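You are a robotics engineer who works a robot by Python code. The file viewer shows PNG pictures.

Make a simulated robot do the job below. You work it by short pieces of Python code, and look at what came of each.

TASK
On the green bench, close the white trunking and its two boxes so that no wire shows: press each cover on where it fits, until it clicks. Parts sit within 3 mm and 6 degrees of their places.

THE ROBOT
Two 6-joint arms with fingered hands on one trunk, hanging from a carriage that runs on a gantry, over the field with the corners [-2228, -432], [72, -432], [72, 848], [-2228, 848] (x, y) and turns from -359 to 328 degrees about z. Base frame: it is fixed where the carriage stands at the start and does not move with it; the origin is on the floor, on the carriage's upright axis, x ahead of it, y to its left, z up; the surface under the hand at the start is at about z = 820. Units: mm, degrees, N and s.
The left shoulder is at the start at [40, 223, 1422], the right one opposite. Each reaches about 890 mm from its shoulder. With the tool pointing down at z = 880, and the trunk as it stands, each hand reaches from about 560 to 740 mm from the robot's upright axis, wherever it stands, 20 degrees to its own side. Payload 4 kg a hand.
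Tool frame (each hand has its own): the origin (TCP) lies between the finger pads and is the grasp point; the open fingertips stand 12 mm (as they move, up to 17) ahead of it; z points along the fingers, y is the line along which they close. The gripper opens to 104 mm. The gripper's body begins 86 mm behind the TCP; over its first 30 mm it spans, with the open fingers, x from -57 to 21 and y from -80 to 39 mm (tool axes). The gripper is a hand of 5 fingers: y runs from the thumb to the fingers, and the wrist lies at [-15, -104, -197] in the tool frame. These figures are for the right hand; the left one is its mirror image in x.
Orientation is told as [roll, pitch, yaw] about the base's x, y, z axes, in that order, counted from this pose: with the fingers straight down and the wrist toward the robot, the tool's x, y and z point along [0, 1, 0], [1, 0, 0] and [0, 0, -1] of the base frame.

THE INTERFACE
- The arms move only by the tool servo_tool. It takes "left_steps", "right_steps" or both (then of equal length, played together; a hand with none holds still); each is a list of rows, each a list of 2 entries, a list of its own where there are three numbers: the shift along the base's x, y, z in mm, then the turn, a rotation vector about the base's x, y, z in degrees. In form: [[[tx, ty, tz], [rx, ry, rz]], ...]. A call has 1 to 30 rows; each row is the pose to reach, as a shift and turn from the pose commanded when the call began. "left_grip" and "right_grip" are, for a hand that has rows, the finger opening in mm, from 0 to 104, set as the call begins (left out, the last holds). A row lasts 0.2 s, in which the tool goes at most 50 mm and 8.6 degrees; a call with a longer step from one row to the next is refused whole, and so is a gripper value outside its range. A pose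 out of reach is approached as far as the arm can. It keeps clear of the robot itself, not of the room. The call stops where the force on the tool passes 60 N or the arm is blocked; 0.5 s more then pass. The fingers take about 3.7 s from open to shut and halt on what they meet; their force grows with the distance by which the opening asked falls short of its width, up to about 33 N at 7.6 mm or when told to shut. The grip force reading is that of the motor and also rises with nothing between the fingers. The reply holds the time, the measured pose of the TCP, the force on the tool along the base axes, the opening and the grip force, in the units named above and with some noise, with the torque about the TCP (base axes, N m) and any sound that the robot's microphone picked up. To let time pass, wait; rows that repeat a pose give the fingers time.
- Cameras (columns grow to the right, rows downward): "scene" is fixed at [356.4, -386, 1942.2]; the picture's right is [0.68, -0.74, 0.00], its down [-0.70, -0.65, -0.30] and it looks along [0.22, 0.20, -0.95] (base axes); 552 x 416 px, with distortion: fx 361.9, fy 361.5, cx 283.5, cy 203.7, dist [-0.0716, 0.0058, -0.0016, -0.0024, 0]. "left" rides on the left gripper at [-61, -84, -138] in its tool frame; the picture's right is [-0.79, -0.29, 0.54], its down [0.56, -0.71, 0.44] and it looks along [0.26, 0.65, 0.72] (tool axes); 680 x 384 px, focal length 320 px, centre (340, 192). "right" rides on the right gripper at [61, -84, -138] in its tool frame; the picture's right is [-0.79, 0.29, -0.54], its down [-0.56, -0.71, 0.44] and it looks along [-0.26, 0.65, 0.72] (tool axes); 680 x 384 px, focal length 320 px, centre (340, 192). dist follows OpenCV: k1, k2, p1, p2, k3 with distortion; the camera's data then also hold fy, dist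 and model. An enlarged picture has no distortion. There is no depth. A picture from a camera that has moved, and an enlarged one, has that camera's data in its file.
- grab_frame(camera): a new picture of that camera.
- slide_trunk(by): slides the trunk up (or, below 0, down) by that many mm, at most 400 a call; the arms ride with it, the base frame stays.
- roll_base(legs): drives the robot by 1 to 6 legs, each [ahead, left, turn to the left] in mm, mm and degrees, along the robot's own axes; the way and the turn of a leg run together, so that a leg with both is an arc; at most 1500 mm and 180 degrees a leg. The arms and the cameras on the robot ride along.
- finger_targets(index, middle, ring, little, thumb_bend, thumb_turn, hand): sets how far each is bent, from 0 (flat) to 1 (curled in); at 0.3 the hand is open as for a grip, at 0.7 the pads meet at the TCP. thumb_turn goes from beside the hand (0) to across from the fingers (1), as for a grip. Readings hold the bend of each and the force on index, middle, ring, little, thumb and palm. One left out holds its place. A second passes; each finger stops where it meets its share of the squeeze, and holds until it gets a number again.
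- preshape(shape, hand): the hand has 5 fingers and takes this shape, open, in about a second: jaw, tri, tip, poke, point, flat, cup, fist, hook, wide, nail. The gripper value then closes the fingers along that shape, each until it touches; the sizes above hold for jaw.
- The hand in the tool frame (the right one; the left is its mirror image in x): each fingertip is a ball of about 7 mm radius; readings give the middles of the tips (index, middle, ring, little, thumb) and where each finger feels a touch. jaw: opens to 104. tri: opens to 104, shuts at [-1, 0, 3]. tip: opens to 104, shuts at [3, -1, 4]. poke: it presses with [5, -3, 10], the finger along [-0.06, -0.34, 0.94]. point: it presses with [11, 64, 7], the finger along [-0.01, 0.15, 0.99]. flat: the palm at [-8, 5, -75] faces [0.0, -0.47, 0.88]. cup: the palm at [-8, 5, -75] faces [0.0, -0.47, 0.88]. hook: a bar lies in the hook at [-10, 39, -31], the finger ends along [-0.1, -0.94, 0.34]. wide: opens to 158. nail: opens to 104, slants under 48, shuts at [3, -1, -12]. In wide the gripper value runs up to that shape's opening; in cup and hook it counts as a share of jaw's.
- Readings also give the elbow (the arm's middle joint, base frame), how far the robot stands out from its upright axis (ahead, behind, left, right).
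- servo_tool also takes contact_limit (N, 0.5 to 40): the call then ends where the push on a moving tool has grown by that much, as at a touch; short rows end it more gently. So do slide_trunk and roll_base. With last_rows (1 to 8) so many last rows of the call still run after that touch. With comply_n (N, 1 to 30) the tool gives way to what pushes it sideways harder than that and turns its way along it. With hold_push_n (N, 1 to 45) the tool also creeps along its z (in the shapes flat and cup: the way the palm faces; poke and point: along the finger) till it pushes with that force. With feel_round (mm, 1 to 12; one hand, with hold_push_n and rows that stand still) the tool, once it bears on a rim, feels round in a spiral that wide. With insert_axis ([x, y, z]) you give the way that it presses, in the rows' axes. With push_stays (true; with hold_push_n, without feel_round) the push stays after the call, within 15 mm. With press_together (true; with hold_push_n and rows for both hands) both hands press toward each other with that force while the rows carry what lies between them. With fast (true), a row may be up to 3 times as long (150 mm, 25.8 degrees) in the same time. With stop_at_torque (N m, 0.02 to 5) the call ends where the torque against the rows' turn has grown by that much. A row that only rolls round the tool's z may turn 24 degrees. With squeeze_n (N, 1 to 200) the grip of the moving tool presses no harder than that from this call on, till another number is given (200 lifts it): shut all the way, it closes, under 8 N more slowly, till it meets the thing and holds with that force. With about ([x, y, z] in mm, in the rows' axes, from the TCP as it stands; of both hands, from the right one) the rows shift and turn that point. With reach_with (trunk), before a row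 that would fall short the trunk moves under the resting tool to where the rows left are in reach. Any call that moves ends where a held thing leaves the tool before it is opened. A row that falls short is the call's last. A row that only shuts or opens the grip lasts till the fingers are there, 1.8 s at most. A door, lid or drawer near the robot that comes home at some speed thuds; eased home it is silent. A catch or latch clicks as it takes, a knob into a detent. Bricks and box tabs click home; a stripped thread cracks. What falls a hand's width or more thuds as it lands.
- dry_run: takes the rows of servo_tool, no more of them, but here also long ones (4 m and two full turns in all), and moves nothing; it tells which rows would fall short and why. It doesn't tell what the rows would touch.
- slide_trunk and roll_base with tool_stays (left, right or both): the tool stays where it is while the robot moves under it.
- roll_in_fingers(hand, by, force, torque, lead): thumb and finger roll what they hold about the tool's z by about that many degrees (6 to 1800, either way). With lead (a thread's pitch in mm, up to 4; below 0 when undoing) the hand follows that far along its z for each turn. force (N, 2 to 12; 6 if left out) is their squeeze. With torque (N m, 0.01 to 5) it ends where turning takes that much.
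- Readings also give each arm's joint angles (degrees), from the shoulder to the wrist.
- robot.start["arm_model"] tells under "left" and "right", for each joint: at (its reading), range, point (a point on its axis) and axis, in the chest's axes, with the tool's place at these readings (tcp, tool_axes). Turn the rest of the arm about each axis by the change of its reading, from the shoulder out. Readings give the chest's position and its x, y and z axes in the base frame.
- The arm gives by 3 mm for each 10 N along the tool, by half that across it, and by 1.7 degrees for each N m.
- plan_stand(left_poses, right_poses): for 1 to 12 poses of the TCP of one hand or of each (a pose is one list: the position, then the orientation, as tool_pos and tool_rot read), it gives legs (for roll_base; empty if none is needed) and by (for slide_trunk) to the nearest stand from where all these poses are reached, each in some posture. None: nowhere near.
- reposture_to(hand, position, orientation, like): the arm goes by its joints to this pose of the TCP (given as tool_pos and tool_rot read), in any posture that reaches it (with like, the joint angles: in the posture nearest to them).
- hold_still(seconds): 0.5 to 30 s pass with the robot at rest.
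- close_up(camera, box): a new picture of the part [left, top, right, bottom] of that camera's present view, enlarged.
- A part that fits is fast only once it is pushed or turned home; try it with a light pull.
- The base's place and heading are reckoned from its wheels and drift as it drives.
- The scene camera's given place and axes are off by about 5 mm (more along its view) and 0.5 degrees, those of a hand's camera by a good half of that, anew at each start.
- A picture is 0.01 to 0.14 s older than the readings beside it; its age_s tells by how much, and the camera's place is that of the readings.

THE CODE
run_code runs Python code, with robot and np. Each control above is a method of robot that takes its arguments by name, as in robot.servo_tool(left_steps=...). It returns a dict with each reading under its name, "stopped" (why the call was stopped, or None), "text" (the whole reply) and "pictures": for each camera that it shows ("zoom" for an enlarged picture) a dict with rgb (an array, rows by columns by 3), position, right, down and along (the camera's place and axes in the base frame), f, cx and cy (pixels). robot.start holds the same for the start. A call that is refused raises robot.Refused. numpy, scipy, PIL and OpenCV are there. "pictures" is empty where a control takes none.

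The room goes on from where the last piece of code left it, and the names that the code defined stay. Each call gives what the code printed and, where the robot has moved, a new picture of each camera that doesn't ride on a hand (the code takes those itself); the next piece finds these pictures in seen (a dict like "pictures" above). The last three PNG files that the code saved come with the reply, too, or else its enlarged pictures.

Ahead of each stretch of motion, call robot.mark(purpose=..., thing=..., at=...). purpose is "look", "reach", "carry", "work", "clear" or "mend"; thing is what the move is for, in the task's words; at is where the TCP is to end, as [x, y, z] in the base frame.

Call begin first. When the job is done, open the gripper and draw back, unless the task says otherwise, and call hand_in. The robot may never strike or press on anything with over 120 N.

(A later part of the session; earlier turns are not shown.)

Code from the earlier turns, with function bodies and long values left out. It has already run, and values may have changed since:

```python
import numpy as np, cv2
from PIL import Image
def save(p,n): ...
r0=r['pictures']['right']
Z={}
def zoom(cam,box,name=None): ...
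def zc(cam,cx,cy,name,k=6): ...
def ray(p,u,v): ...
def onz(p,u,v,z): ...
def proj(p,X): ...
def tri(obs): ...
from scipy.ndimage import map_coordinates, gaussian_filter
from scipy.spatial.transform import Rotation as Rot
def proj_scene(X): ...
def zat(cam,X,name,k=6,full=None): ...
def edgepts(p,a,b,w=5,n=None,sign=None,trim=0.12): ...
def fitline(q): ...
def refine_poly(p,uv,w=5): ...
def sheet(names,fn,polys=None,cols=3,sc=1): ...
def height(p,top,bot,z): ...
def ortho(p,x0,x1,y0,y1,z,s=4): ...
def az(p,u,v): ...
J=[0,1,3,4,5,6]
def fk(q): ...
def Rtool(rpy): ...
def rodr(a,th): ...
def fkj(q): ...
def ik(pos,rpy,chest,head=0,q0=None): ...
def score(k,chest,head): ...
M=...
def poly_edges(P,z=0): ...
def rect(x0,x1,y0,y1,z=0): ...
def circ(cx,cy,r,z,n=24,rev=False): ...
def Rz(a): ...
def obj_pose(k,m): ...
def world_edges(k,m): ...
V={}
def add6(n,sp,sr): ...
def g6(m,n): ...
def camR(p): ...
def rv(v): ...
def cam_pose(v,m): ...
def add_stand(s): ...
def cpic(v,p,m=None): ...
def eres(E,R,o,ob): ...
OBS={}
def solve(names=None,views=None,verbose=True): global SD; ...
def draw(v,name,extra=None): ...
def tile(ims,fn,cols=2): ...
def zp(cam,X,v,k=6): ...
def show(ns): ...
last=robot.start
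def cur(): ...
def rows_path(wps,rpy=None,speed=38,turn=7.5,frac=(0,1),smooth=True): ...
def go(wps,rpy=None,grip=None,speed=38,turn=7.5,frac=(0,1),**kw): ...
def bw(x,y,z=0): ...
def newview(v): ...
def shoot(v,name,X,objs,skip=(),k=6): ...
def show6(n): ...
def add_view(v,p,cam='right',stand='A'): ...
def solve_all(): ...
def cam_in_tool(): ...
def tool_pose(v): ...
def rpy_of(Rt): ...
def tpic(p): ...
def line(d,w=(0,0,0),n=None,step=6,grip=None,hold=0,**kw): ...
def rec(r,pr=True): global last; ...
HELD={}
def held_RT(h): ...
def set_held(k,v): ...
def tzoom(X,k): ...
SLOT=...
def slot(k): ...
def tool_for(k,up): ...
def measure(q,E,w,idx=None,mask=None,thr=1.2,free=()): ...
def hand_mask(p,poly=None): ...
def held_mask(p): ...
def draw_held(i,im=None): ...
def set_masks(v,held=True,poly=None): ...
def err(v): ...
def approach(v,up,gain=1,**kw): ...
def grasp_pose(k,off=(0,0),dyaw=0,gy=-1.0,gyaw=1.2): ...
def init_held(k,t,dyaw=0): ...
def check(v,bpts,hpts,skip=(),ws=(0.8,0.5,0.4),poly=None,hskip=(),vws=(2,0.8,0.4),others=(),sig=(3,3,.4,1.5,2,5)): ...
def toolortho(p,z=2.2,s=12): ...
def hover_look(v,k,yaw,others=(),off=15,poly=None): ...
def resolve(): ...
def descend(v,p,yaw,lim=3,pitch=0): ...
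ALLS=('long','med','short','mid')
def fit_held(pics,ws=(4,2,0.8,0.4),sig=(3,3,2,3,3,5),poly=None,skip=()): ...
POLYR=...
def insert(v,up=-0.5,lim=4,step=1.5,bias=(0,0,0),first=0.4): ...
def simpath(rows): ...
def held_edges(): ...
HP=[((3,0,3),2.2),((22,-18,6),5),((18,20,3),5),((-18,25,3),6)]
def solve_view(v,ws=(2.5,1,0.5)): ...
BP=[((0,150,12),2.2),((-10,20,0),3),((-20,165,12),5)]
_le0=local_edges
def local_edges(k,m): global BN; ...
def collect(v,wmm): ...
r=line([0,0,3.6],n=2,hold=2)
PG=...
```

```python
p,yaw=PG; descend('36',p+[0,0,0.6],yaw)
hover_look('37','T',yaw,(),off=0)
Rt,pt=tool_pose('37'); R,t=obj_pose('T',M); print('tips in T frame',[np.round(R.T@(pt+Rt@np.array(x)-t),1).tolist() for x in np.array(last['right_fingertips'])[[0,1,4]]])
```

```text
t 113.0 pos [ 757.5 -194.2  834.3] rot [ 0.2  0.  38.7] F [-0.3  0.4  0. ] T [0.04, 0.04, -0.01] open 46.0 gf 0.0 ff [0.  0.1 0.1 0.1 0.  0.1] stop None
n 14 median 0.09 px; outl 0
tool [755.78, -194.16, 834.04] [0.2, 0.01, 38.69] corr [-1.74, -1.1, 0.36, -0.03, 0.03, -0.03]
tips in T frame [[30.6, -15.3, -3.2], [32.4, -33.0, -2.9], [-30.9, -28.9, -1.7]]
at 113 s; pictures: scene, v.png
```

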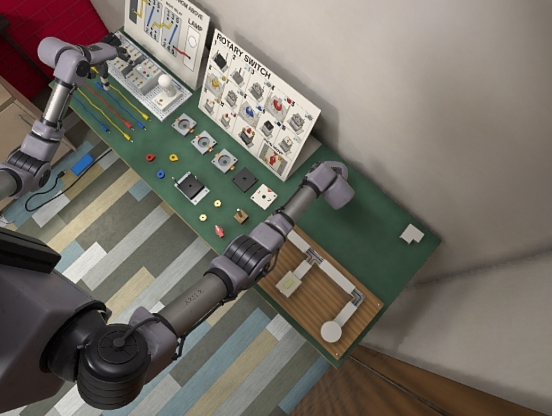

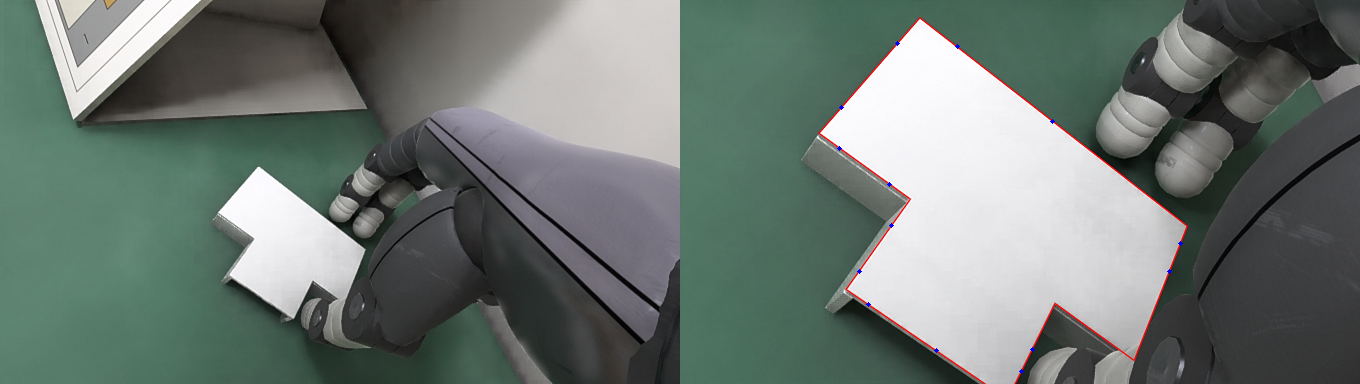

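```python
r=line([0,0,-1.2],n=1,grip=15,squeeze_n=12,hold=1)
if r['right_grasp_force']<8: r=rec(robot.hold_still(seconds=0.6))
init_held('T',[25.5,-1.5,1]); HELD['h'][5]=2.5; XFREE=[]; HP=[((28,-6,3),2.0),((52,0,4),4),((28,-30,5),4)]
fit_held([tzoom(X,k) for X,k in HP],ws=(5,3,1.6,0.5),sig=(3,3,2,2,2,5))
tile([draw_held(i) for i in range(3)],'v.png')
```

```text
t 113.8 pos [ 756.6 -194.   832.8] rot [ 0.1  0.  38.7] F [ 0.1 -0.4  0. ] T [0.01, 0.06, 0.0] open 27.9 gf 11.8 ff [2.  1.4 0.  0.1 4.1 0. ] stop None
    right_touch [[7.7, 17.3, 3.7], [-9.3, 15.8, 4.2], None, None, [-0.2, -19.9, 4.8]]
held [25.43, 0.01, 0.45, -0.05, 0.03, 2.38] sd [0.03, 0.05, 0.08, 0.1, 0.13, 0.06] edges [0, 1, 2, 3, 4, 5, 7, 8, 10, 11, 12] res [0.4 1.2 1.4]
at 114 s; pictures: scene, v.png
```

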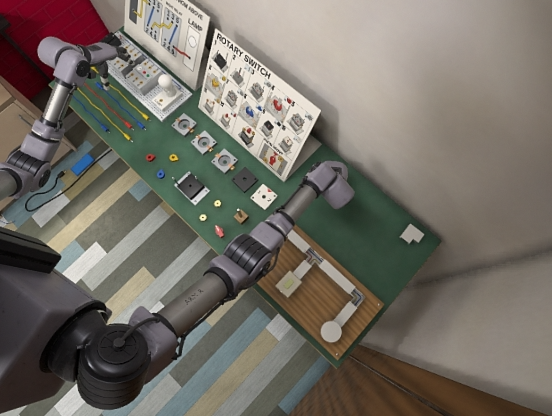

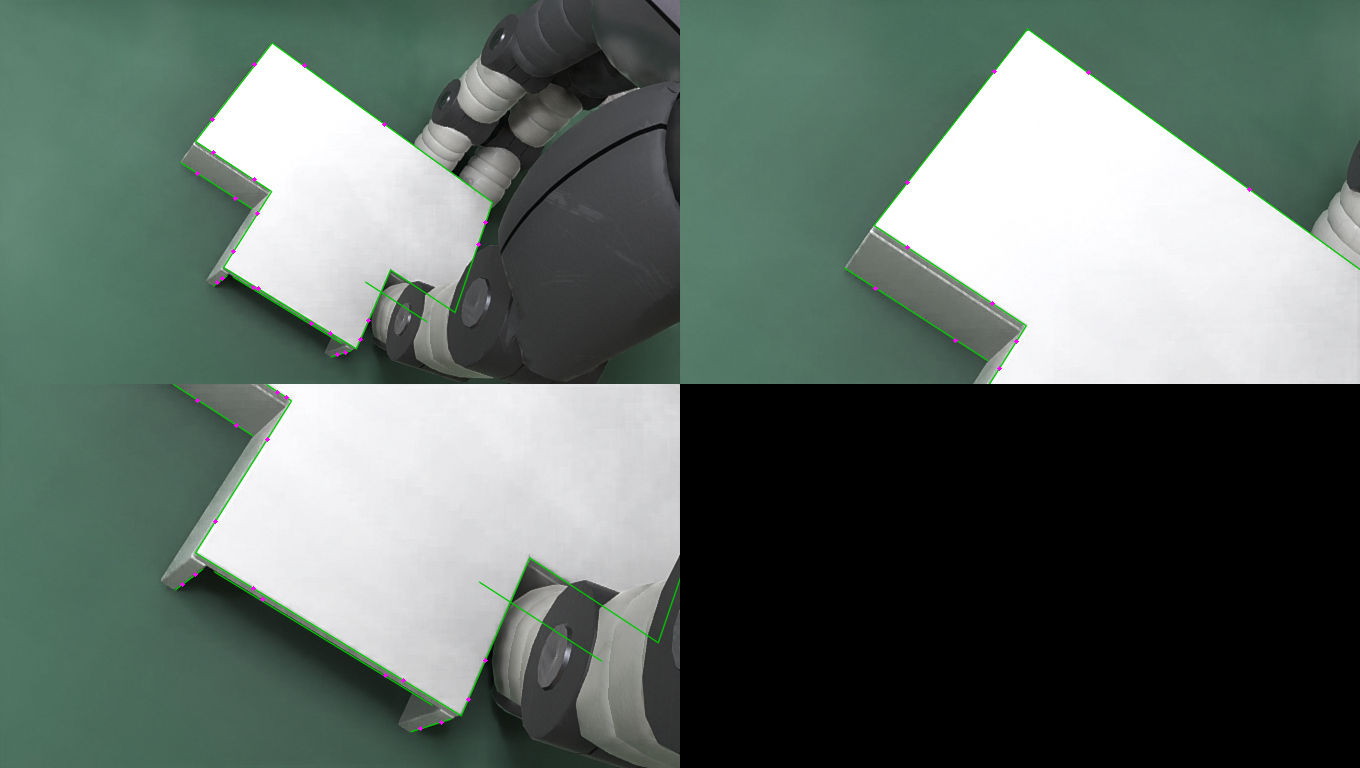

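```python
_le1=local_edges; NB1=len(_le1('board',M))
def local_edges(k,m):
    E=_le1(k,m)
    if k=='board':
        global BN; N=list(BN); X=[E]
        for c in ('long','med','mid','short','sq'):
            s=SLOT[c]; e=_le0(c,m)
            if c!='sq':
                e=np.array([[a+(b-a)*u,a+(b-a)*(u+1/3)] for a,b in e[[1,3]] for u in (0,1/3,2/3)])
            X.append(e@Rz(s[3]).T+s[:3]); N+=['p_'+c]*len(e)
        BN=N; E=np.concatenate(X)
    return E
SLOT['T']=(0,0,4.2,0); SLOT['L']=(0,-181,4.2,0)
Rg,pg=tool_for('T',23); print(pg,rpy_of(Rg))
c0=cur()[0]; W=[(c0[0],c0[1],888),(pg[0],pg[1],895),pg]
print(robot.dry_run(right_steps=rows_path(W,rpy_of(Rg),34,frac=(0.1,0.85)))['text'][:200])
if simpath(rows_path(W,rpy_of(Rg),34,frac=(0.1,0.85))):
    robot.mark(purpose='carry',thing='tee cover',at=tool_for('T',0)[1].tolist())
    go(W,rpy_of(Rg),speed=34,frac=(0.1,0.85))
    BP=[((-10,20,2),1.8),((0,80,2),3),((-60,0,2),3),((0,150,17),3)]
    check('38',BP,HP,skip=ALLS+('sq','round','foot1','foot2'),ws=(2,1.2,0.6,0.3),sig=(3,3,2,2,2,5),vws=(3,1.5,0.8,0.4))
```

```text
[ 545.7 -357.5  876.4] [-0.   0.   2.3]
every row is in reach
right fingertips at the last pose, as now bent (base frame): [[568.0, -350.0, 872.0], [568.0, -367.0, 872.0], [540.0, -384.0, 932.0], [538.0, -400.0, 938.0], [521.0, -358.0, 872.
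rows 12 elbow min y -418 ik err 0.1
t 116.7 pos [ 545.3 -357.5  876.5] rot [-0.2 -0.5  2.6] F [ 0.1  0.1 -0.6] T [0.0, -0.01, 0.01] open 28.9 gf 11.6 ff [ 6.2  5.2  0.1  0.  11.4  0. ] stop None
    right_touch [[8.0, 16.2, 4.5], [-10.8, 17.0, 3.4], None, None, [-0.6, -17.8, 2.0]]
held [25.54, 0.84, -0.14, 0.53, -0.45, 2.37] sd [0.03, 0.05, 0.08, 0.1, 0.13, 0.06] edges [0, 1, 2, 3, 4, 5, 7, 8, 10, 11, 12] res [0.5 0.9 1.1]
n 46 median 0.41 px; outl 2
tool [544.7, -357.02, 875.97] [-0.2, -0.48, 2.67] corr [-1.29, -1.43, 0.63, -0.22, 0.05, 0.08]
cover - slot [-0.37, 0.57, 23.11] rot [-0.64, 0.03, 0.41]
at 117 s; pictures: scene, v.png
```

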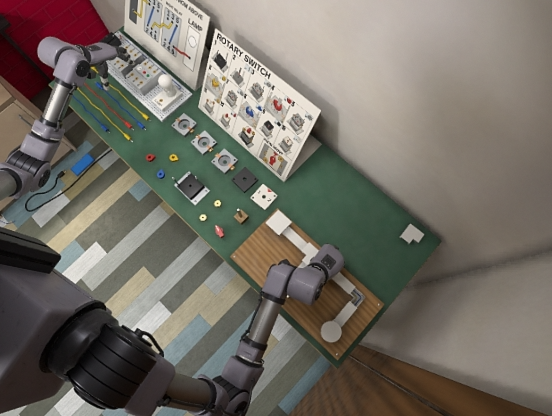

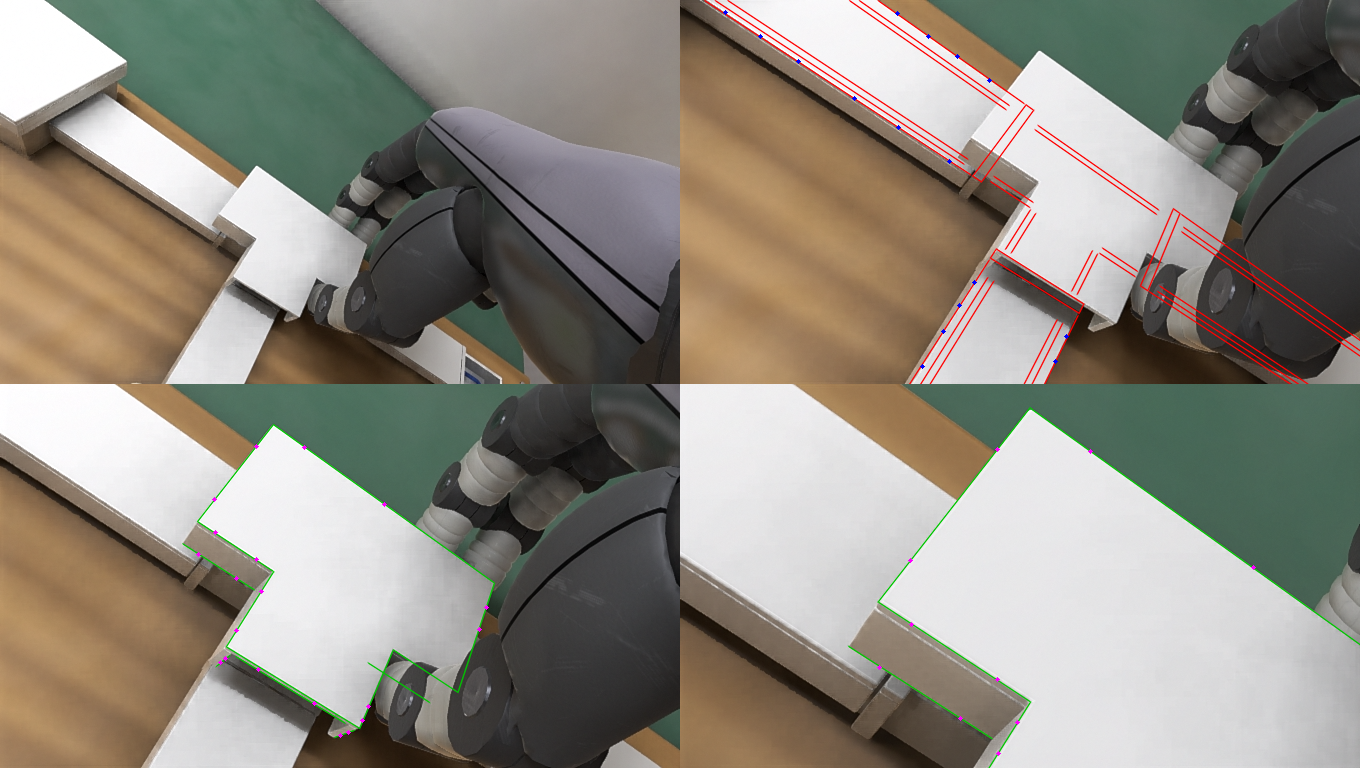

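```python
def resid_by(v):
    E=world_edges('board',M); R,o=cam_pose(v,M)
    for k,ob in OBS.items():
        if k[0]==v and k[2]=='board':
            r=eres(E,R,o,ob); print(k[1],[(BN[int(i)],int(i),round(float(x),1)) for i,x in zip(ob[::2,0],(r[::2]+r[1::2])/2)])
resid_by('38')
_le2=local_edges
def local_edges(k,m):
    E=_le2(k,m)
    if k=='board':
        global BN; BN=[('p_shortL' if n=='p_short' and e[0,1]>0 else n) for n,e in zip(BN,E)]
    return E
SK=ALLS+('sq','round','foot1','foot2','p_shortL')
for n,(p,o,s) in list(V['38']['pics'].items()): V['38']['pics'][n]=(p,o,SK)
shoot('38','b4',bw(0,-130,2),['board'],skip=SK,k=4); set_masks('38'); solve_view('38',(1.5,0.8,0.4)); resid_by('38'); err('38')
tile([draw('38',n) for n in('b1','b2','b3','b4')],'v.png')
```

```text
b0 [('p_med', 160, -1.1), ('p_med', 161, -0.3), ('p_med', 163, -2.3), ('p_med', 164, -1.0), ('p_med', 165, 0.5), ('p_short', 174, -1.6), ('p_short', 175, 1.4), ('p_short', 176, -1.5)]
b1 [('p_med', 160, -2.3), ('p_med', 161, -0.6), ('p_med', 162, 1.3), ('p_med', 163, -3.4), ('p_med', 164, -1.0), ('p_med', 165, 1.2), ('p_sq', 178, -0.3)]
b2 [('p_short', 173, 2.4), ('p_short', 174, -1.8), ('p_short', 175, 0.5), ('p_short', 176, -3.4)]
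b3 [('p_med', 162, 1.2), ('p_sq', 178, -0.1), ('p_sq', 179, -0.7), ('p_sq', 181, 1.0)]
n 54 median 0.36 px; outl 3
tool [544.48, -357.2, 875.77] [-0.05, -0.46, 2.61] corr [-1.36, -1.88, 0.64, -0.07, 0.08, 0.02]
b0 [('p_med', 160, -2.1), ('p_med', 161, -0.9), ('p_med', 163, -2.0), ('p_med', 164, -0.3), ('p_med', 165, 1.8), ('p_short', 174, -1.5)]
b1 [('p_med', 160, -4.1), ('p_med', 161, -1.5), ('p_med', 162, 1.2), ('p_med', 163, -3.1), ('p_med', 164, 0.2), ('p_med', 165, 3.3), ('p_sq', 178, -0.1)]
b2 [('p_short', 173, 2.4), ('p_short', 174, -1.6)]
b3 [('p_med', 162, 1.2), ('p_sq', 178, 0.3), ('p_sq', 179, 1.0), ('p_sq', 181, 0.6)]
b4 [('L', 48, 0.5), ('L', 49, -0.7), ('r4', 80, 0.2), ('r4', 81, 0.2), ('r4', 82, 0.0), ('p_long', 154, -2.5), ('p_long', 158, -1.1), ('p_long', 159, 0.3)]
cover - slot [-0.56, 0.4, 22.99] rot [-0.49, 0.06, 0.35]
at 117 s; pictures: v.png
```

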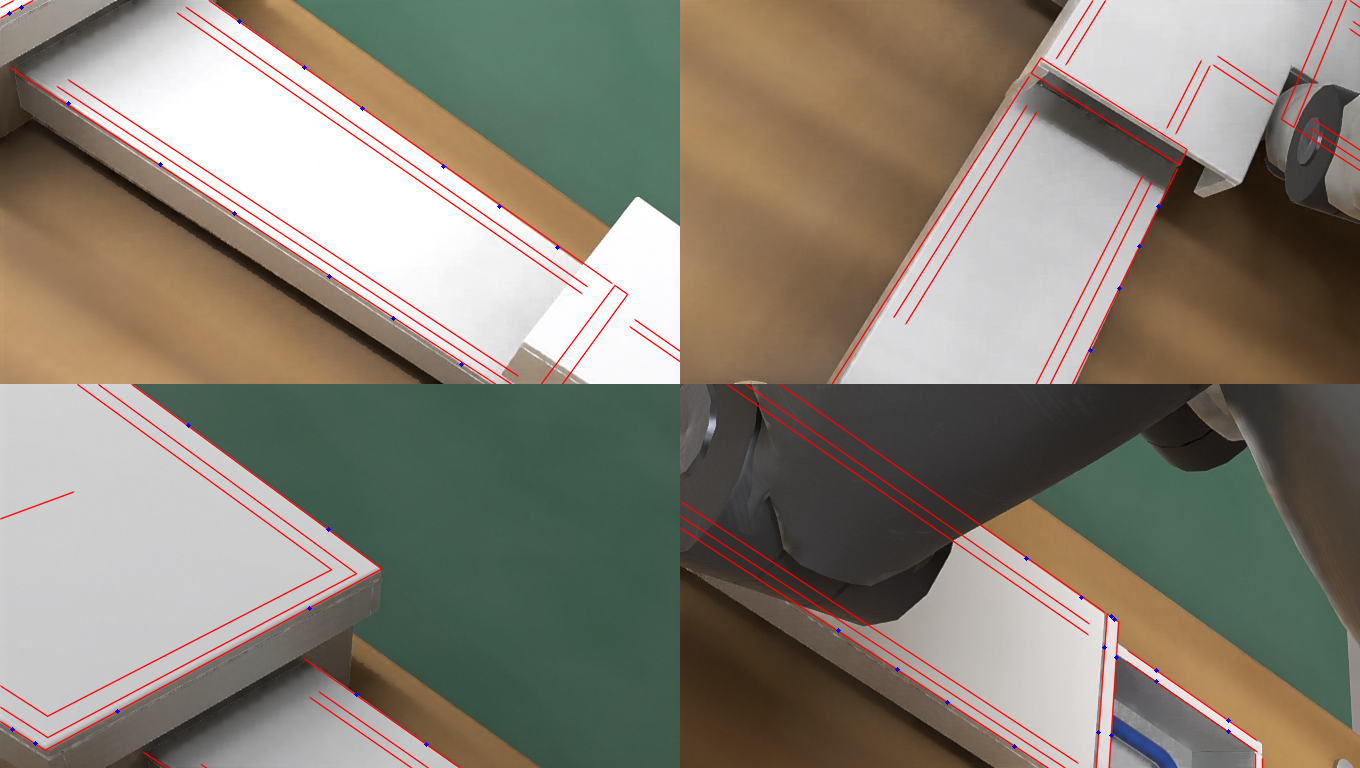

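```python
approach('38',14,step=4)
BP=BP+[((0,-130,2),4)]
check('39',BP,HP,skip=SK,ws=(1.0,0.6,0.3),sig=(3,3,2,2,2,5),vws=(3,1.5,0.8,0.4))
```

```text
cover - slot [-0.56, 0.4, 22.99] rot [-0.49, 0.06, 0.35]
t 117.5 pos [ 544.8 -357.4  867. ] rot [ 0.4 -0.1  2.1] F [-1.  -0.3 -0.2] T [-0.01, 0.01, 0.02] open 28.9 gf 12.5 ff [ 6.2  5.1  0.1  0.  11.4  0. ] stop None
    right_touch [[7.7, 16.4, 3.3], [-10.3, 16.8, 4.1], None, None, [0.2, -17.7, 3.3]]
held [25.54, 0.84, -0.13, 0.52, -0.45, 2.36] sd [0.03, 0.05, 0.08, 0.1, 0.13, 0.06] edges [0, 1, 2, 3, 4, 5, 7, 8, 10, 11, 12] res [0.5 0.9 1.1]
n 56 median 0.41 px; outl 3
tool [545.02, -357.53, 866.29] [0.36, -0.11, 2.12] corr [-1.96, -1.81, -0.79, 0.03, 0.03, 0.03]
cover - slot [0.2, 0.07, 13.67] rot [-0.1, 0.41, -0.12]
at 118 s; pictures: scene, v.png
```

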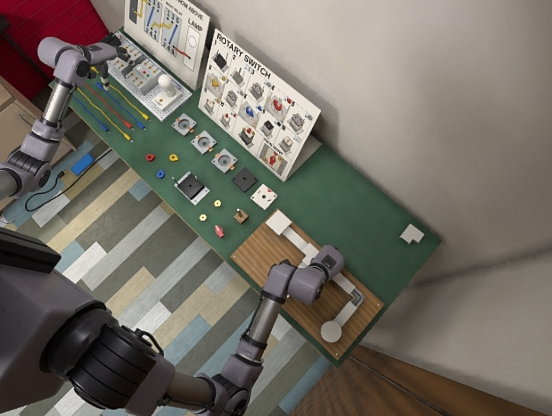

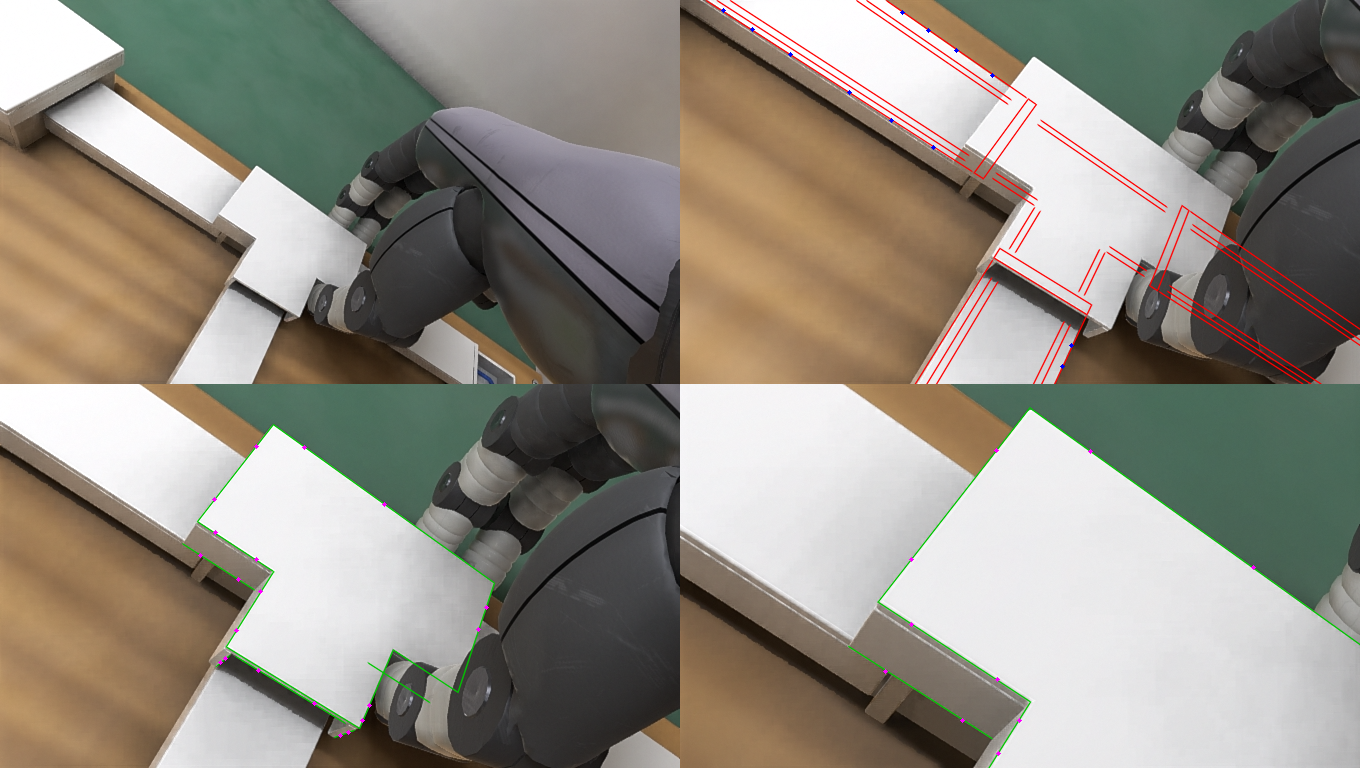

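```python
robot.mark(purpose='work',thing='tee cover',at=tool_for('T',-1)[1].tolist())
insert('39',up=-1.5,lim=3.5,bias=(-0.1,0,0))
check('40',BP,HP,skip=SK,ws=(2,1.0,0.6,0.3),sig=(3,3,2,2,2,5),vws=(3,1.5,0.8,0.4))
```

```text
cover - slot [0.2, 0.07, 13.67] rot [-0.1, 0.41, -0.12]
t 120.2 pos [ 545.9 -358.7  851.1] rot [ 0.7 -0.7  2.1] F [ 0.2 -0.6  2.9] T [0.01, -0.01, -0.01] open 28.5 gf 12.2 ff [ 6.3  5.   0.   0.  11.7  0. ] stop None
    right_touch [[7.8, 17.2, 4.0], [-9.7, 16.1, 3.6], None, None, [-0.2, -17.7, 2.2]]
held [25.37, 0.79, -1.06, 0.65, 1.46, 2.24] sd [0.03, 0.05, 0.08, 0.11, 0.12, 0.06] edges [0, 1, 2, 3, 4, 5, 7, 8, 10, 11, 12] res [0.6 1.1 2.8]
n 56 median 0.45 px; outl 1
tool [545.16, -357.9, 852.08] [0.63, -0.54, 2.12] corr [-1.13, -1.08, 0.35, -0.02, -0.02, 0.1]
cover - slot [0.27, -0.48, 0.51] rot [2.1, 0.17, 0.0]
at 120 s; pictures: scene, v.png
```

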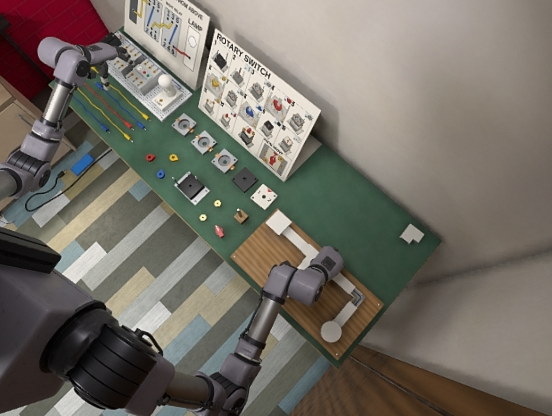

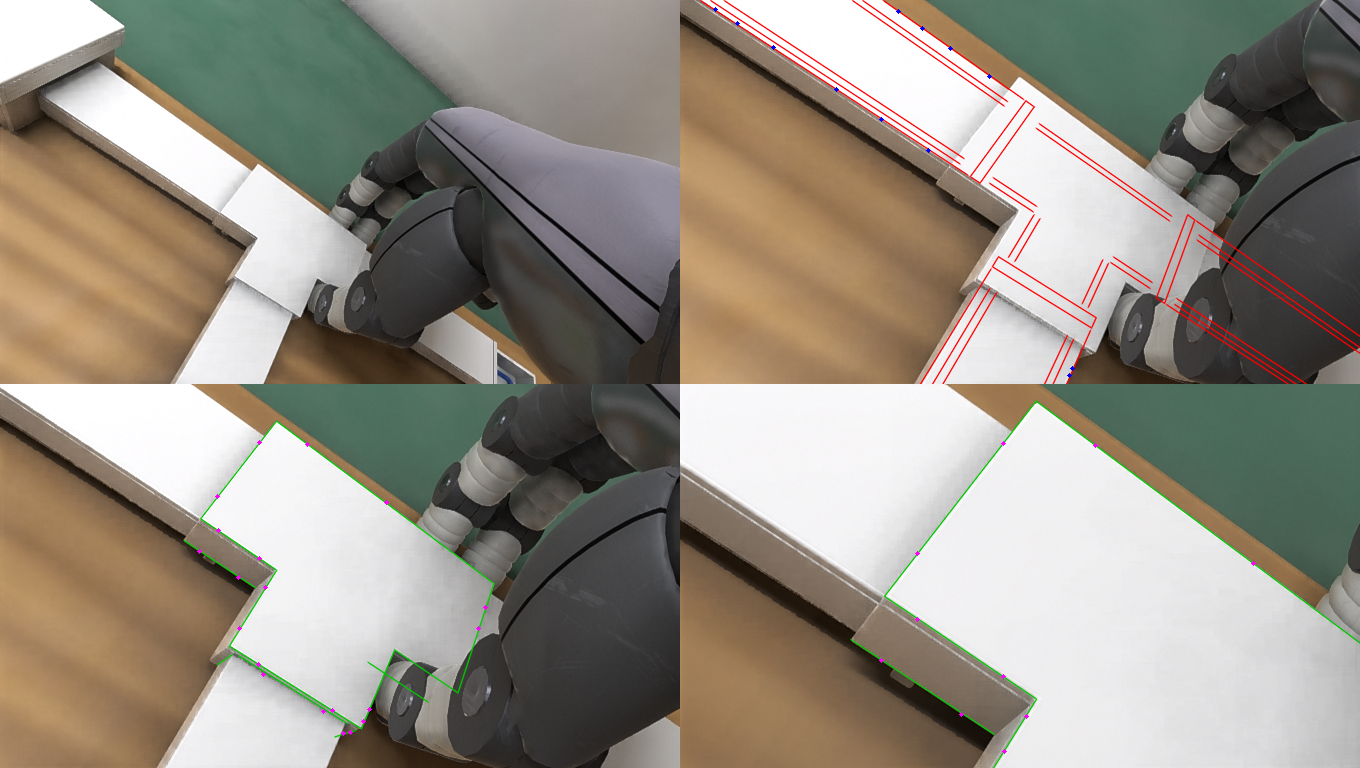

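```python
r=line([0,0.5,-1.5],[-5,0,0],n=6,grip=8,squeeze_n=22)
check('41',BP,HP,skip=SK,ws=(4,2,1.0,0.6,0.3),sig=(3,3,2,2,4,5),vws=(3,1.5,0.8,0.4))
```

```text
t 121.8 pos [ 546.7 -357.1  851.1] rot [-4.4 -0.8  2.1] F [-0.1 -0.3  3.4] T [0.04, 0.03, -0.01] open 27.3 gf 22.5 ff [11.6  9.7  0.1  0.  21.9  0. ] stop None
    right_touch [[8.7, 16.7, 3.5], [-9.5, 16.7, 4.3], None, None, [-0.6, -17.7, 2.8]]
    heard snap
held [24.83, 0.35, -3.2, 0.97, 4.79, 1.86] sd [0.03, 0.06, 0.09, 0.1, 0.12, 0.06] edges [0, 1, 2, 3, 4, 5, 7, 8, 10, 11, 12] res [0.6 1.3 2.1]
n 54 median 0.42 px; outl 2
tool [545.4, -357.12, 851.44] [-4.38, -0.67, 2.2] corr [-2.57, -0.36, 0.49, -0.03, 0.06, 0.01]
cover - slot [0.06, -0.08, -0.18] rot [0.42, 0.23, 0.41]
at 122 s; pictures: scene, v.png
```

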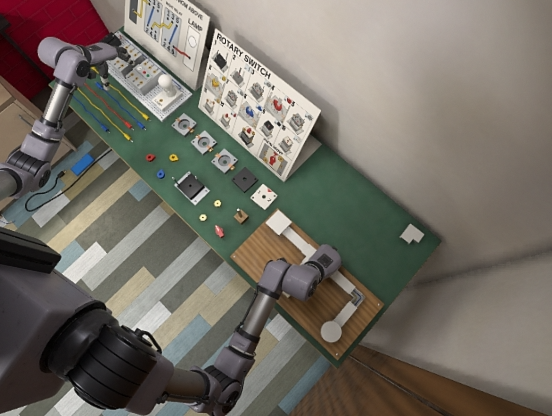

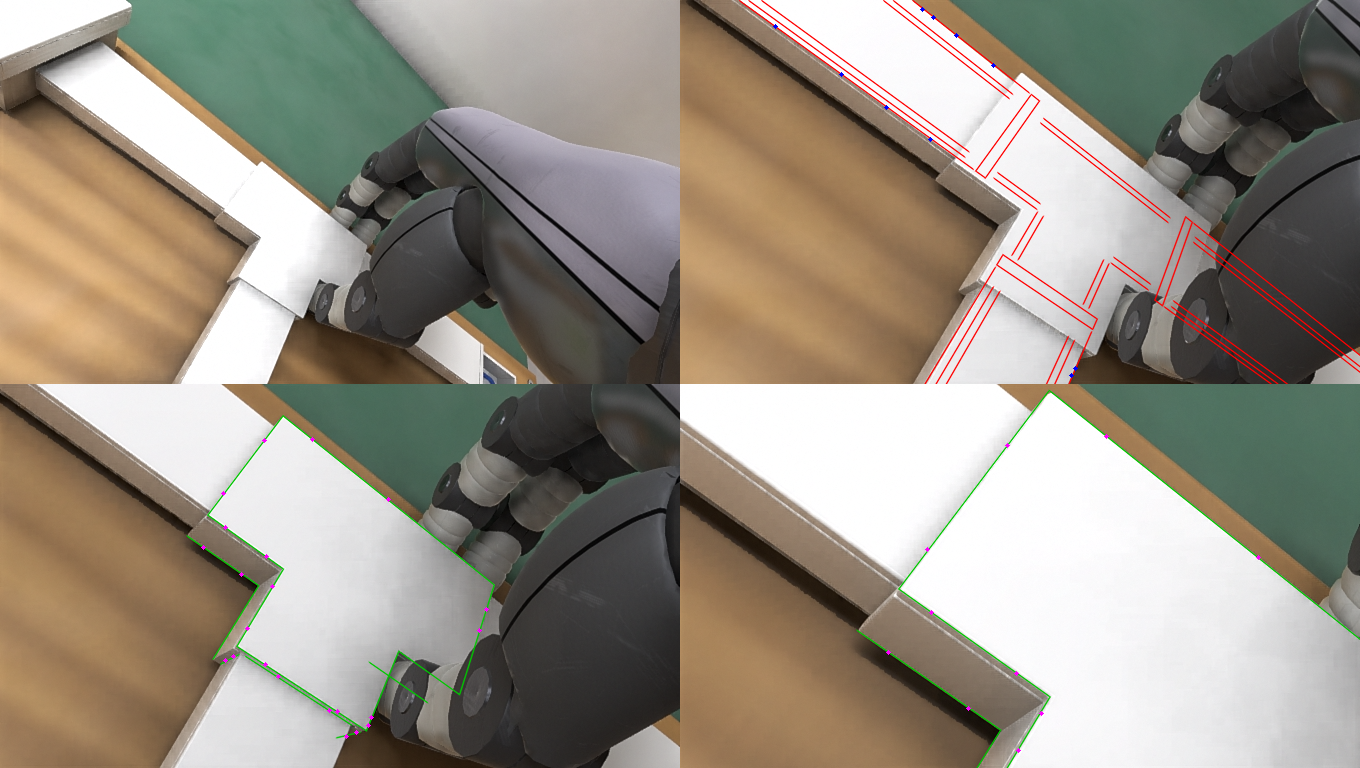

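```python
r=line([0,-0.4,4.2],[4,0,0],n=3,hold=2)
check('42',BP,HP,skip=SK,ws=(4,2,1.0,0.6,0.3),sig=(3,3,2,2,4,5),vws=(3,1.5,0.8,0.4))
pL,yL=grasp_pose('L',off=(-25.6,0),dyaw=-90,gyaw=5,gy=-0.6); print(pL,yL)
pD=bw(-25.5,-181,4.2)
res=[]
for hd in (6,9,12,15,18,21,24):
  for y in range(-230,-90,15):
    for z in (1360,1330,1300):
        ch=np.array([66,y,z],float); q1,e1,el1,_=ik(pL,[0,0,yL],ch,hd,np.array([35,30,0,35,35,-40,-20.])); q2,e2,el2,_=ik(pD+[0,0,35],[0,0,-88],ch,hd)
        if e1<1 and e2<1: res.append((round(min(q1[3]-18,(el2[1]+575)/2,q2[5]+115+5,-q1[5]-15),1),hd,y,z,q1[J],q2[J],el2))
res.sort(key=lambda r:-r[0])
for r_ in res[:8]: print(r_)
print([r_ for r_ in res if r_[3]==1360][:3])
print(last['chest position'],last['robot x, y, heading'])
print('door',tri([(cpic('24',V['24']['full']),366,0),(cpic('20',V['20']['full']),470,0)]))
for v,uv in (('24',(300,92)),('20',(400,78))): print(az(cpic(v,V[v]['full']),*uv))
print([onz(cpic('S',Z['senv2']),*q,0) for q in [(340,285),(241,395)]])
```

```text
t 122.8 pos [ 545.2 -357.   853.4] rot [-0.5 -0.2  2.1] F [ 2.2 -2.3 -5.2] T [-0.01, 0.0, -0.01] open 26.5 gf 22.0 ff [11.5 10.7  0.1  0.  19.8  0. ] stop None
    left_mean force [0.15, 0.56, -0.35]
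    right_mean force [1.71, -1.19, -4.22]
    right_touch [[8.4, 17.0, 3.5], [-11.0, 16.5, 3.5], None, None, [-0.9, -18.1, 2.9]]
held [25.98, -0.64, -3.72, 1.45, -4.94, 4.09] sd [0.07, 0.08, 0.19, 0.18, 0.24, 0.1] edges [0, 1, 2, 3, 4, 5, 8, 9, 11] res [0.9 3.5 4.9]
n 56 median 0.47 px; outl 1
tool [545.05, -357.4, 852.38] [-0.39, -0.32, 2.09] corr [-1.38, -1.45, -0.3, 0.06, 0.02, 0.07]
cover - slot [-1.28, 0.61, 3.01] rot [-5.34, 1.02, -1.91]
[ 819.9 -531.8  832.8] 7.676927563568313
(np.float64(11.1), 12, -230, 1330, array([ 45.6,  16.5,  33.1,  20. , -43.9, -13.8]), array([   4. ,   -1.2,  102.5,  -40. , -108.9,   87.5]), array([ 202.8, -421.7,  988.9]))
(np.float64(10.6), 12, -215, 1330, array([ 47. ,  17.8,  30.4,  22.3, -43. , -16.4]), array([   3.4,    1.6,  103.2,  -37.2, -109.4,   88. ]), array([ 202.9, -423.6,  988.5]))
(np.float64(10.5), 18, -230, 1360, array([ 38.5,  22.6,  36.6,  25.2, -41.5, -12. ]), array([  -2.6,    6.1,  103.9,  -31.3, -109.5,   97.2]), array([ 198.5, -459.8, 1016.9]))
(np.float64(10.4), 18, -215, 1360, array([ 39.6,  23.9,  34.1,  27.7, -40.8, -14.7]), array([  -3.5,    8.9,  104.6,  -28.3, -109.6,   98.1]), array([ 198.2, -462.6, 1018.9]))
(np.float64(10.3), 18, -200, 1360, array([ 41.3,  25.2,  30.7,  30.4, -39.8, -18.1]), array([  -4.6,   11.8,  105.2,  -25.2, -109.7,   99.2]), array([ 197.8, -465.8, 1021.9]))
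(np.float64(10.2), 24, -140, 1360, array([ 36.9,  37. ,  28.2,  46.4, -39.2, -26.7]), array([ -20.5,   35.6,  112.6,    1.7, -108.7,  120.1]), array([ 211.2, -538.9, 1087.5]))
(np.float64(9.8), 9, -230, 1300, array([ 47.5,  13.7,  36.3,  17.1, -48.4, -13. ]), array([   7.9,   -4.9,  103.3,  -44.9, -110.2,   81.3]), array([ 212. , -402.7,  964.7]))
(np.float64(9.7), 24, -155, 1360, array([ 33.1,  36. ,  34.9,  43. , -40.4, -20.5]), array([ -18.2,   31.7,  112.3,   -2.4, -110.3,  117.3]), array([ 209.4, -533.1, 1072.5]))
[(np.float64(10.5), 18, -230, 1360, array([ 38.5,  22.6,  36.6,  25.2, -41.5, -12. ]), array([  -2.6,    6.1,  103.9,  -31.3, -109.5,   97.2]), array([ 198.5, -459.8, 1016.9])), (np.float64(10.4), 18, -215, 1360, array([ 39.6,  23.9,  34.1,  27.7, -40.8, -14.7]), array([  -3.5,    8.9,  104.6,  -28.3, -109.6,   98.1]), array([ 198.2, -462.6, 1018.9])), (np.float64(10.3), 18, -200, 1360, array([ 41.3,  25.2,  30.7,  30.4, -39.8, -18.1]), array([  -4.6,   11.8,  105.2,  -25.2, -109.7,   99.2]), array([ 197.8, -465.8, 1021.9]))]
[35.6, -37.9, 1360.4] [35.3, -36.9, 12.2]
door (array([ 492.6, -635. ,  961.2]), [18.1, 18.1])
(array([ 472.6, -426.1]), array([ 0., -1.]), np.float64(-87.43762355065729), np.float64(-0.7810189825548617))
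(array([ 539.5, -423.3]), array([-0.2, -1. ]), np.float64(-99.89968468406204), np.float64(-0.4632394629126081))
[array([ 236.7, -681.8,    0. ]), array([   3.2, -672.2,    0. ])]
at 123 s; pictures: scene, v.png
```

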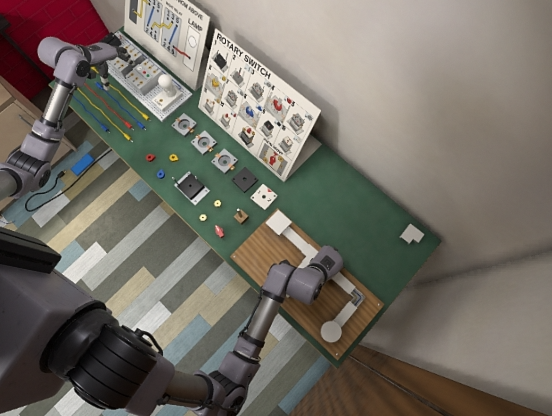

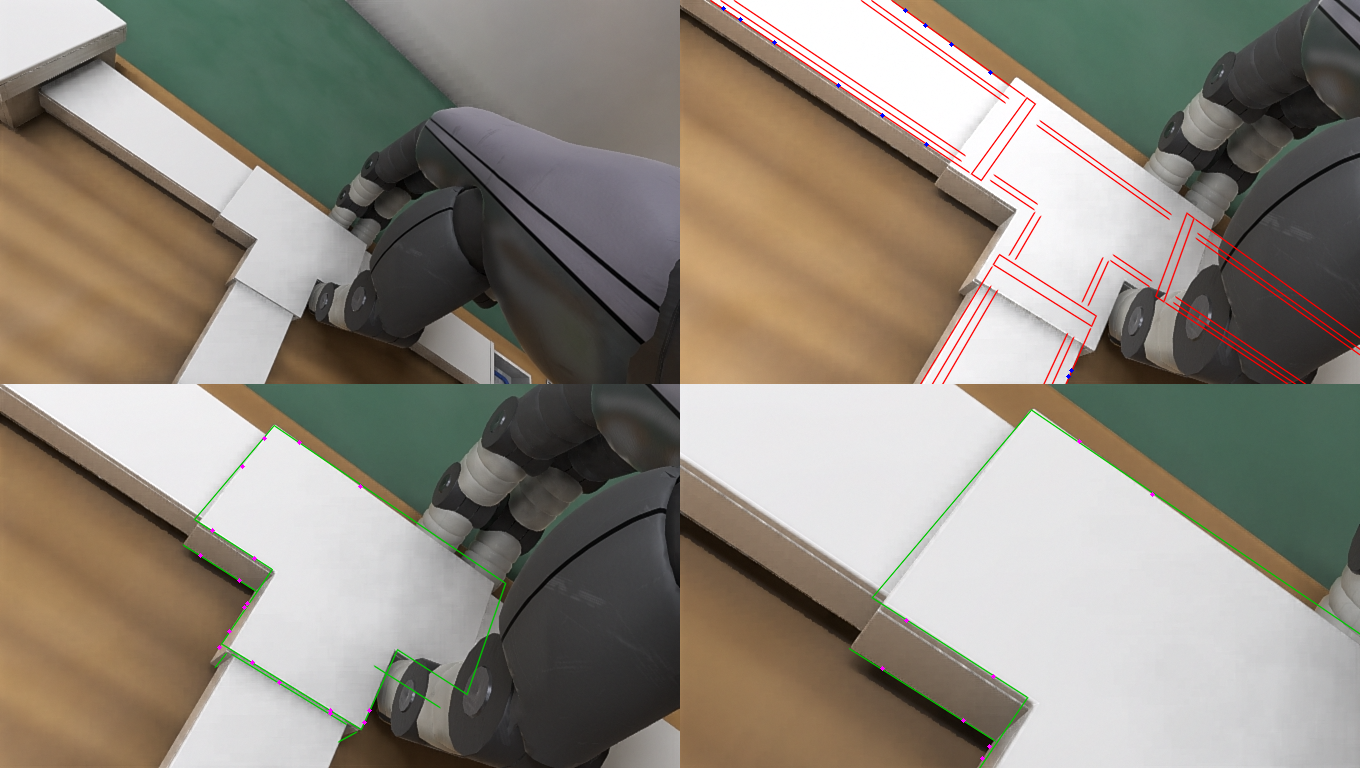

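```python
def held_from_slot(v):
    Rt,pt=tool_pose(v); Rs,ts=slot(HELD['k']); HELD['h']=np.r_[Rt.T@(ts-pt),np.degrees(Rot.from_matrix(Rt.T@Rs@HELD['R0'].T).as_rotvec())]
held_from_slot('42'); fit_held(HELD['pics'],ws=(0.9,0.5,0.3)); err('42')
A=[];b=[]
for q,uv in [(cpic('10',V['10']['full']),(297,22)),(cpic('10',V['10']['full']),(272,74)),(cpic('23',V['23']['full']),(640,117)),(cpic('0',r0),(620,104)),(cpic('S',Z['senv']),(400,110))]:
    o,d,a,_=az(q,*uv); n=np.array([-d[1],d[0]]); A.append(n); b.append(n@o); print(o,round(a,2))
X=np.linalg.lstsq(np.array(A),np.array(b),rcond=None)[0]; print('wall corner',X,np.array(A)@X-b)
q=cpic('10',V['10']['pics']['L'][0]); print('bench edge',onz(q,0,81,819),onz(q,605,11,819))
q=cpic('36',V['36']['full']); print('poster foot',onz(q,355,121,819),onz(q,88,143,819))
tile([V['10']['full']['rgb'],V['23']['full']['rgb'],V['36']['full']['rgb'],V['19']['full']['rgb']],'v.png')
# finger knuckles at this opening
q=tpic(V['37']['full'])
for uv in [(347,186),(374,159),(372,150),(430,119)]:
    o,d=ray(q,*uv); print(uv,[o+d*(x-o[0])/d[0] for x in (14,17,20)])
```

```text
held [25.19, 0.75, -0.3, 0.51, 0.76, 1.88] sd [0.03, 0.05, 0.08, 0.12, 0.13, 0.06] edges [0, 1, 2, 3, 4, 5, 7, 8, 10, 11, 12] res [0.6 1.  2.1]
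cover - slot [0.16, -0.15, -0.4] rot [0.37, 0.19, 0.33]
[ 704.5 -437.1] -60.28
[ 704.5 -437.1] -60.79
[ 738.4 -280.6] -73.74
[ 360.5 -368.2] -36.08
[ 354.9 -386.5] -34.69
wall corner [ 876.4 -745. ] [-3.4 -0.2  2.5 -0.7  2. ]
bench edge [ 863.7 -484.6  819. ] [ 863.3 -599.9  819. ]
poster foot [859.8 -91.4 819. ] [667.3 -91.6 819. ]
(347, 186) [array([14. , 39.3, -6.6]), array([ 17. ,  31.8, -14.5]), array([ 20. ,  24.3, -22.4])]
(374, 159) [array([ 14. ,  45.5, -29.9]), array([ 17. ,  37.7, -36.4]), array([ 20. ,  29.8, -43. ])]
(372, 150) [array([ 14. ,  59.1, -23.1]), array([ 17. ,  50.4, -30. ]), array([ 20. ,  41.8, -37. ])]
(430, 119) [array([ 14. ,  40. , -71.8]), array([ 17. ,  32.5, -75.9]), array([ 20. ,  24.9, -79.9])]
at 123 s; pictures: v.png
```

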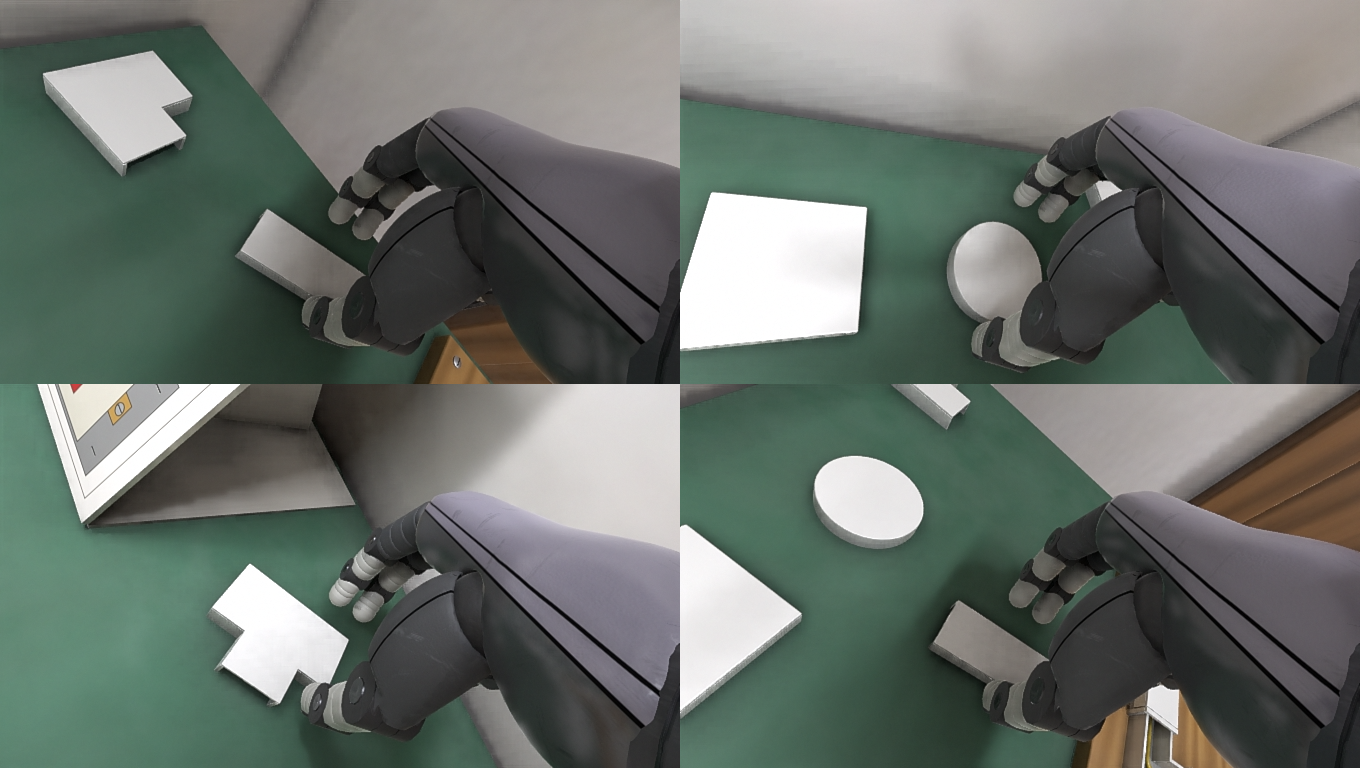

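```python
def dark_az(q,a0,zs,dist):
    g=gaussian_filter(q['rgb'].astype(float).mean(2),1.0); As=a0+np.arange(-3,3.01,.05); o=q['position']; prof=[]
    for a in As:
        X=np.c_[np.full(len(zs),o[0]+dist*np.cos(np.radians(a))),np.full(len(zs),o[1]+dist*np.sin(np.radians(a))),zs]; u=proj(q,X); prof.append(map_coordinates(g,[u[:,1],u[:,0]],order=1,mode='nearest').mean())
    prof=np.array(prof); return As[np.argmin(prof)],As[np.argmax(np.abs(np.gradient(prof)))]
A=[];b=[]
for q,u1,u2 in [(cpic('10',V['10']['full']),(301,12),(275,66)),(cpic('23',V['23']['full']),(625,124),(668,104)),(cpic('0',r0),(590,120),(665,82)),(cpic('S',Z['senv']),(300,134),(530,80))]:
    o,d,a,s1=az(q,*u1); _,_,a2,s2=az(q,*u2); dist=np.linalg.norm(X-o); am,ag=dark_az(q,(a+a2)/2,q['position'][2]+dist*np.linspace(s1,s2,40),dist); print(o,round(am,2),round(ag,2))
    n=np.array([-np.sin(np.radians(am)),np.cos(np.radians(am))]); A.append(n); b.append(n@o)
XW=np.linalg.lstsq(np.array(A),np.array(b),rcond=None)[0]; print('wall corner',XW,np.array(A)@XW-b)
robot.mark(purpose='clear',thing='tee cover',at=[560,-365,895])
line([0,0,0],n=1,grip=56)
robot.mark(purpose='reach',thing='corner cover',at=[800,-533,860])
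c0=cur()[0]
go([c0+[0,0,38],(620,-425,892)],[0,0,-2],speed=36,frac=(0.2,1))
pk=zp('scene',cur()[0]+[30,0,50],'S'); pf=newview('43'); print(last['right_fingertips'])
Rt,pt=tool_pose('43'); q=cpic('S',pk); im=cv2.resize(pk['rgb'],None,fx=2,fy=2,interpolation=cv2.INTER_CUBIC)
for y in (40,50,60,70):
    u=proj(q,np.array([[-60,y,-32],[40,y,-32]])@Rt.T+pt)*2+.5; cv2.line(im,tuple(map(int,u[0])),tuple(map(int,u[1])),(255,0,0),1,cv2.LINE_AA); cv2.putText(im,str(y),tuple(map(int,u[0])),0,.5,(255,255,0))
Image.fromarray(im).save('v.png')
```

```text
[ 704.5 -437.1] -61.27 -60.37
[ 738.4 -280.6] -74.16 -73.91
[ 360.5 -368.2] -36.09 -36.94
[ 354.9 -386.5] -34.42 -35.22
wall corner [ 868.9 -738.6] [-0.8  0.5  0.1  0.2]
t 125.2 pos [ 545.3 -357.   853.1] rot [-0.4 -0.4  2.1] F [0.1 0.3 0.8] T [-0.04, 0.05, 0.02] open 56.4 gf 0.0 ff [0.  0.1 0.  0.  0.  0. ] stop None
    left_mean force [-0.05, -0.16, 0.34]
    right_mean force [0.06, -0.24, -0.22]
t 126.8 pos [ 619.8 -426.6  891.5] rot [-0.1 -0.1 -1.9] F [ 0.9  0.5 -0.4] T [-0.02, -0.02, -0.01] open 56.5 gf 0.0 ff [0.1 0.  0.  0.  0.  0. ] stop None
[[9.2, 35.1, 3.6], [-9.4, 35.3, 4.2], [-26.6, -6.5, -56.6], [-42.3, -9.1, -62.4], [0.3, -36.4, 3.5]]
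at 127 s; pictures: scene, v.png
```

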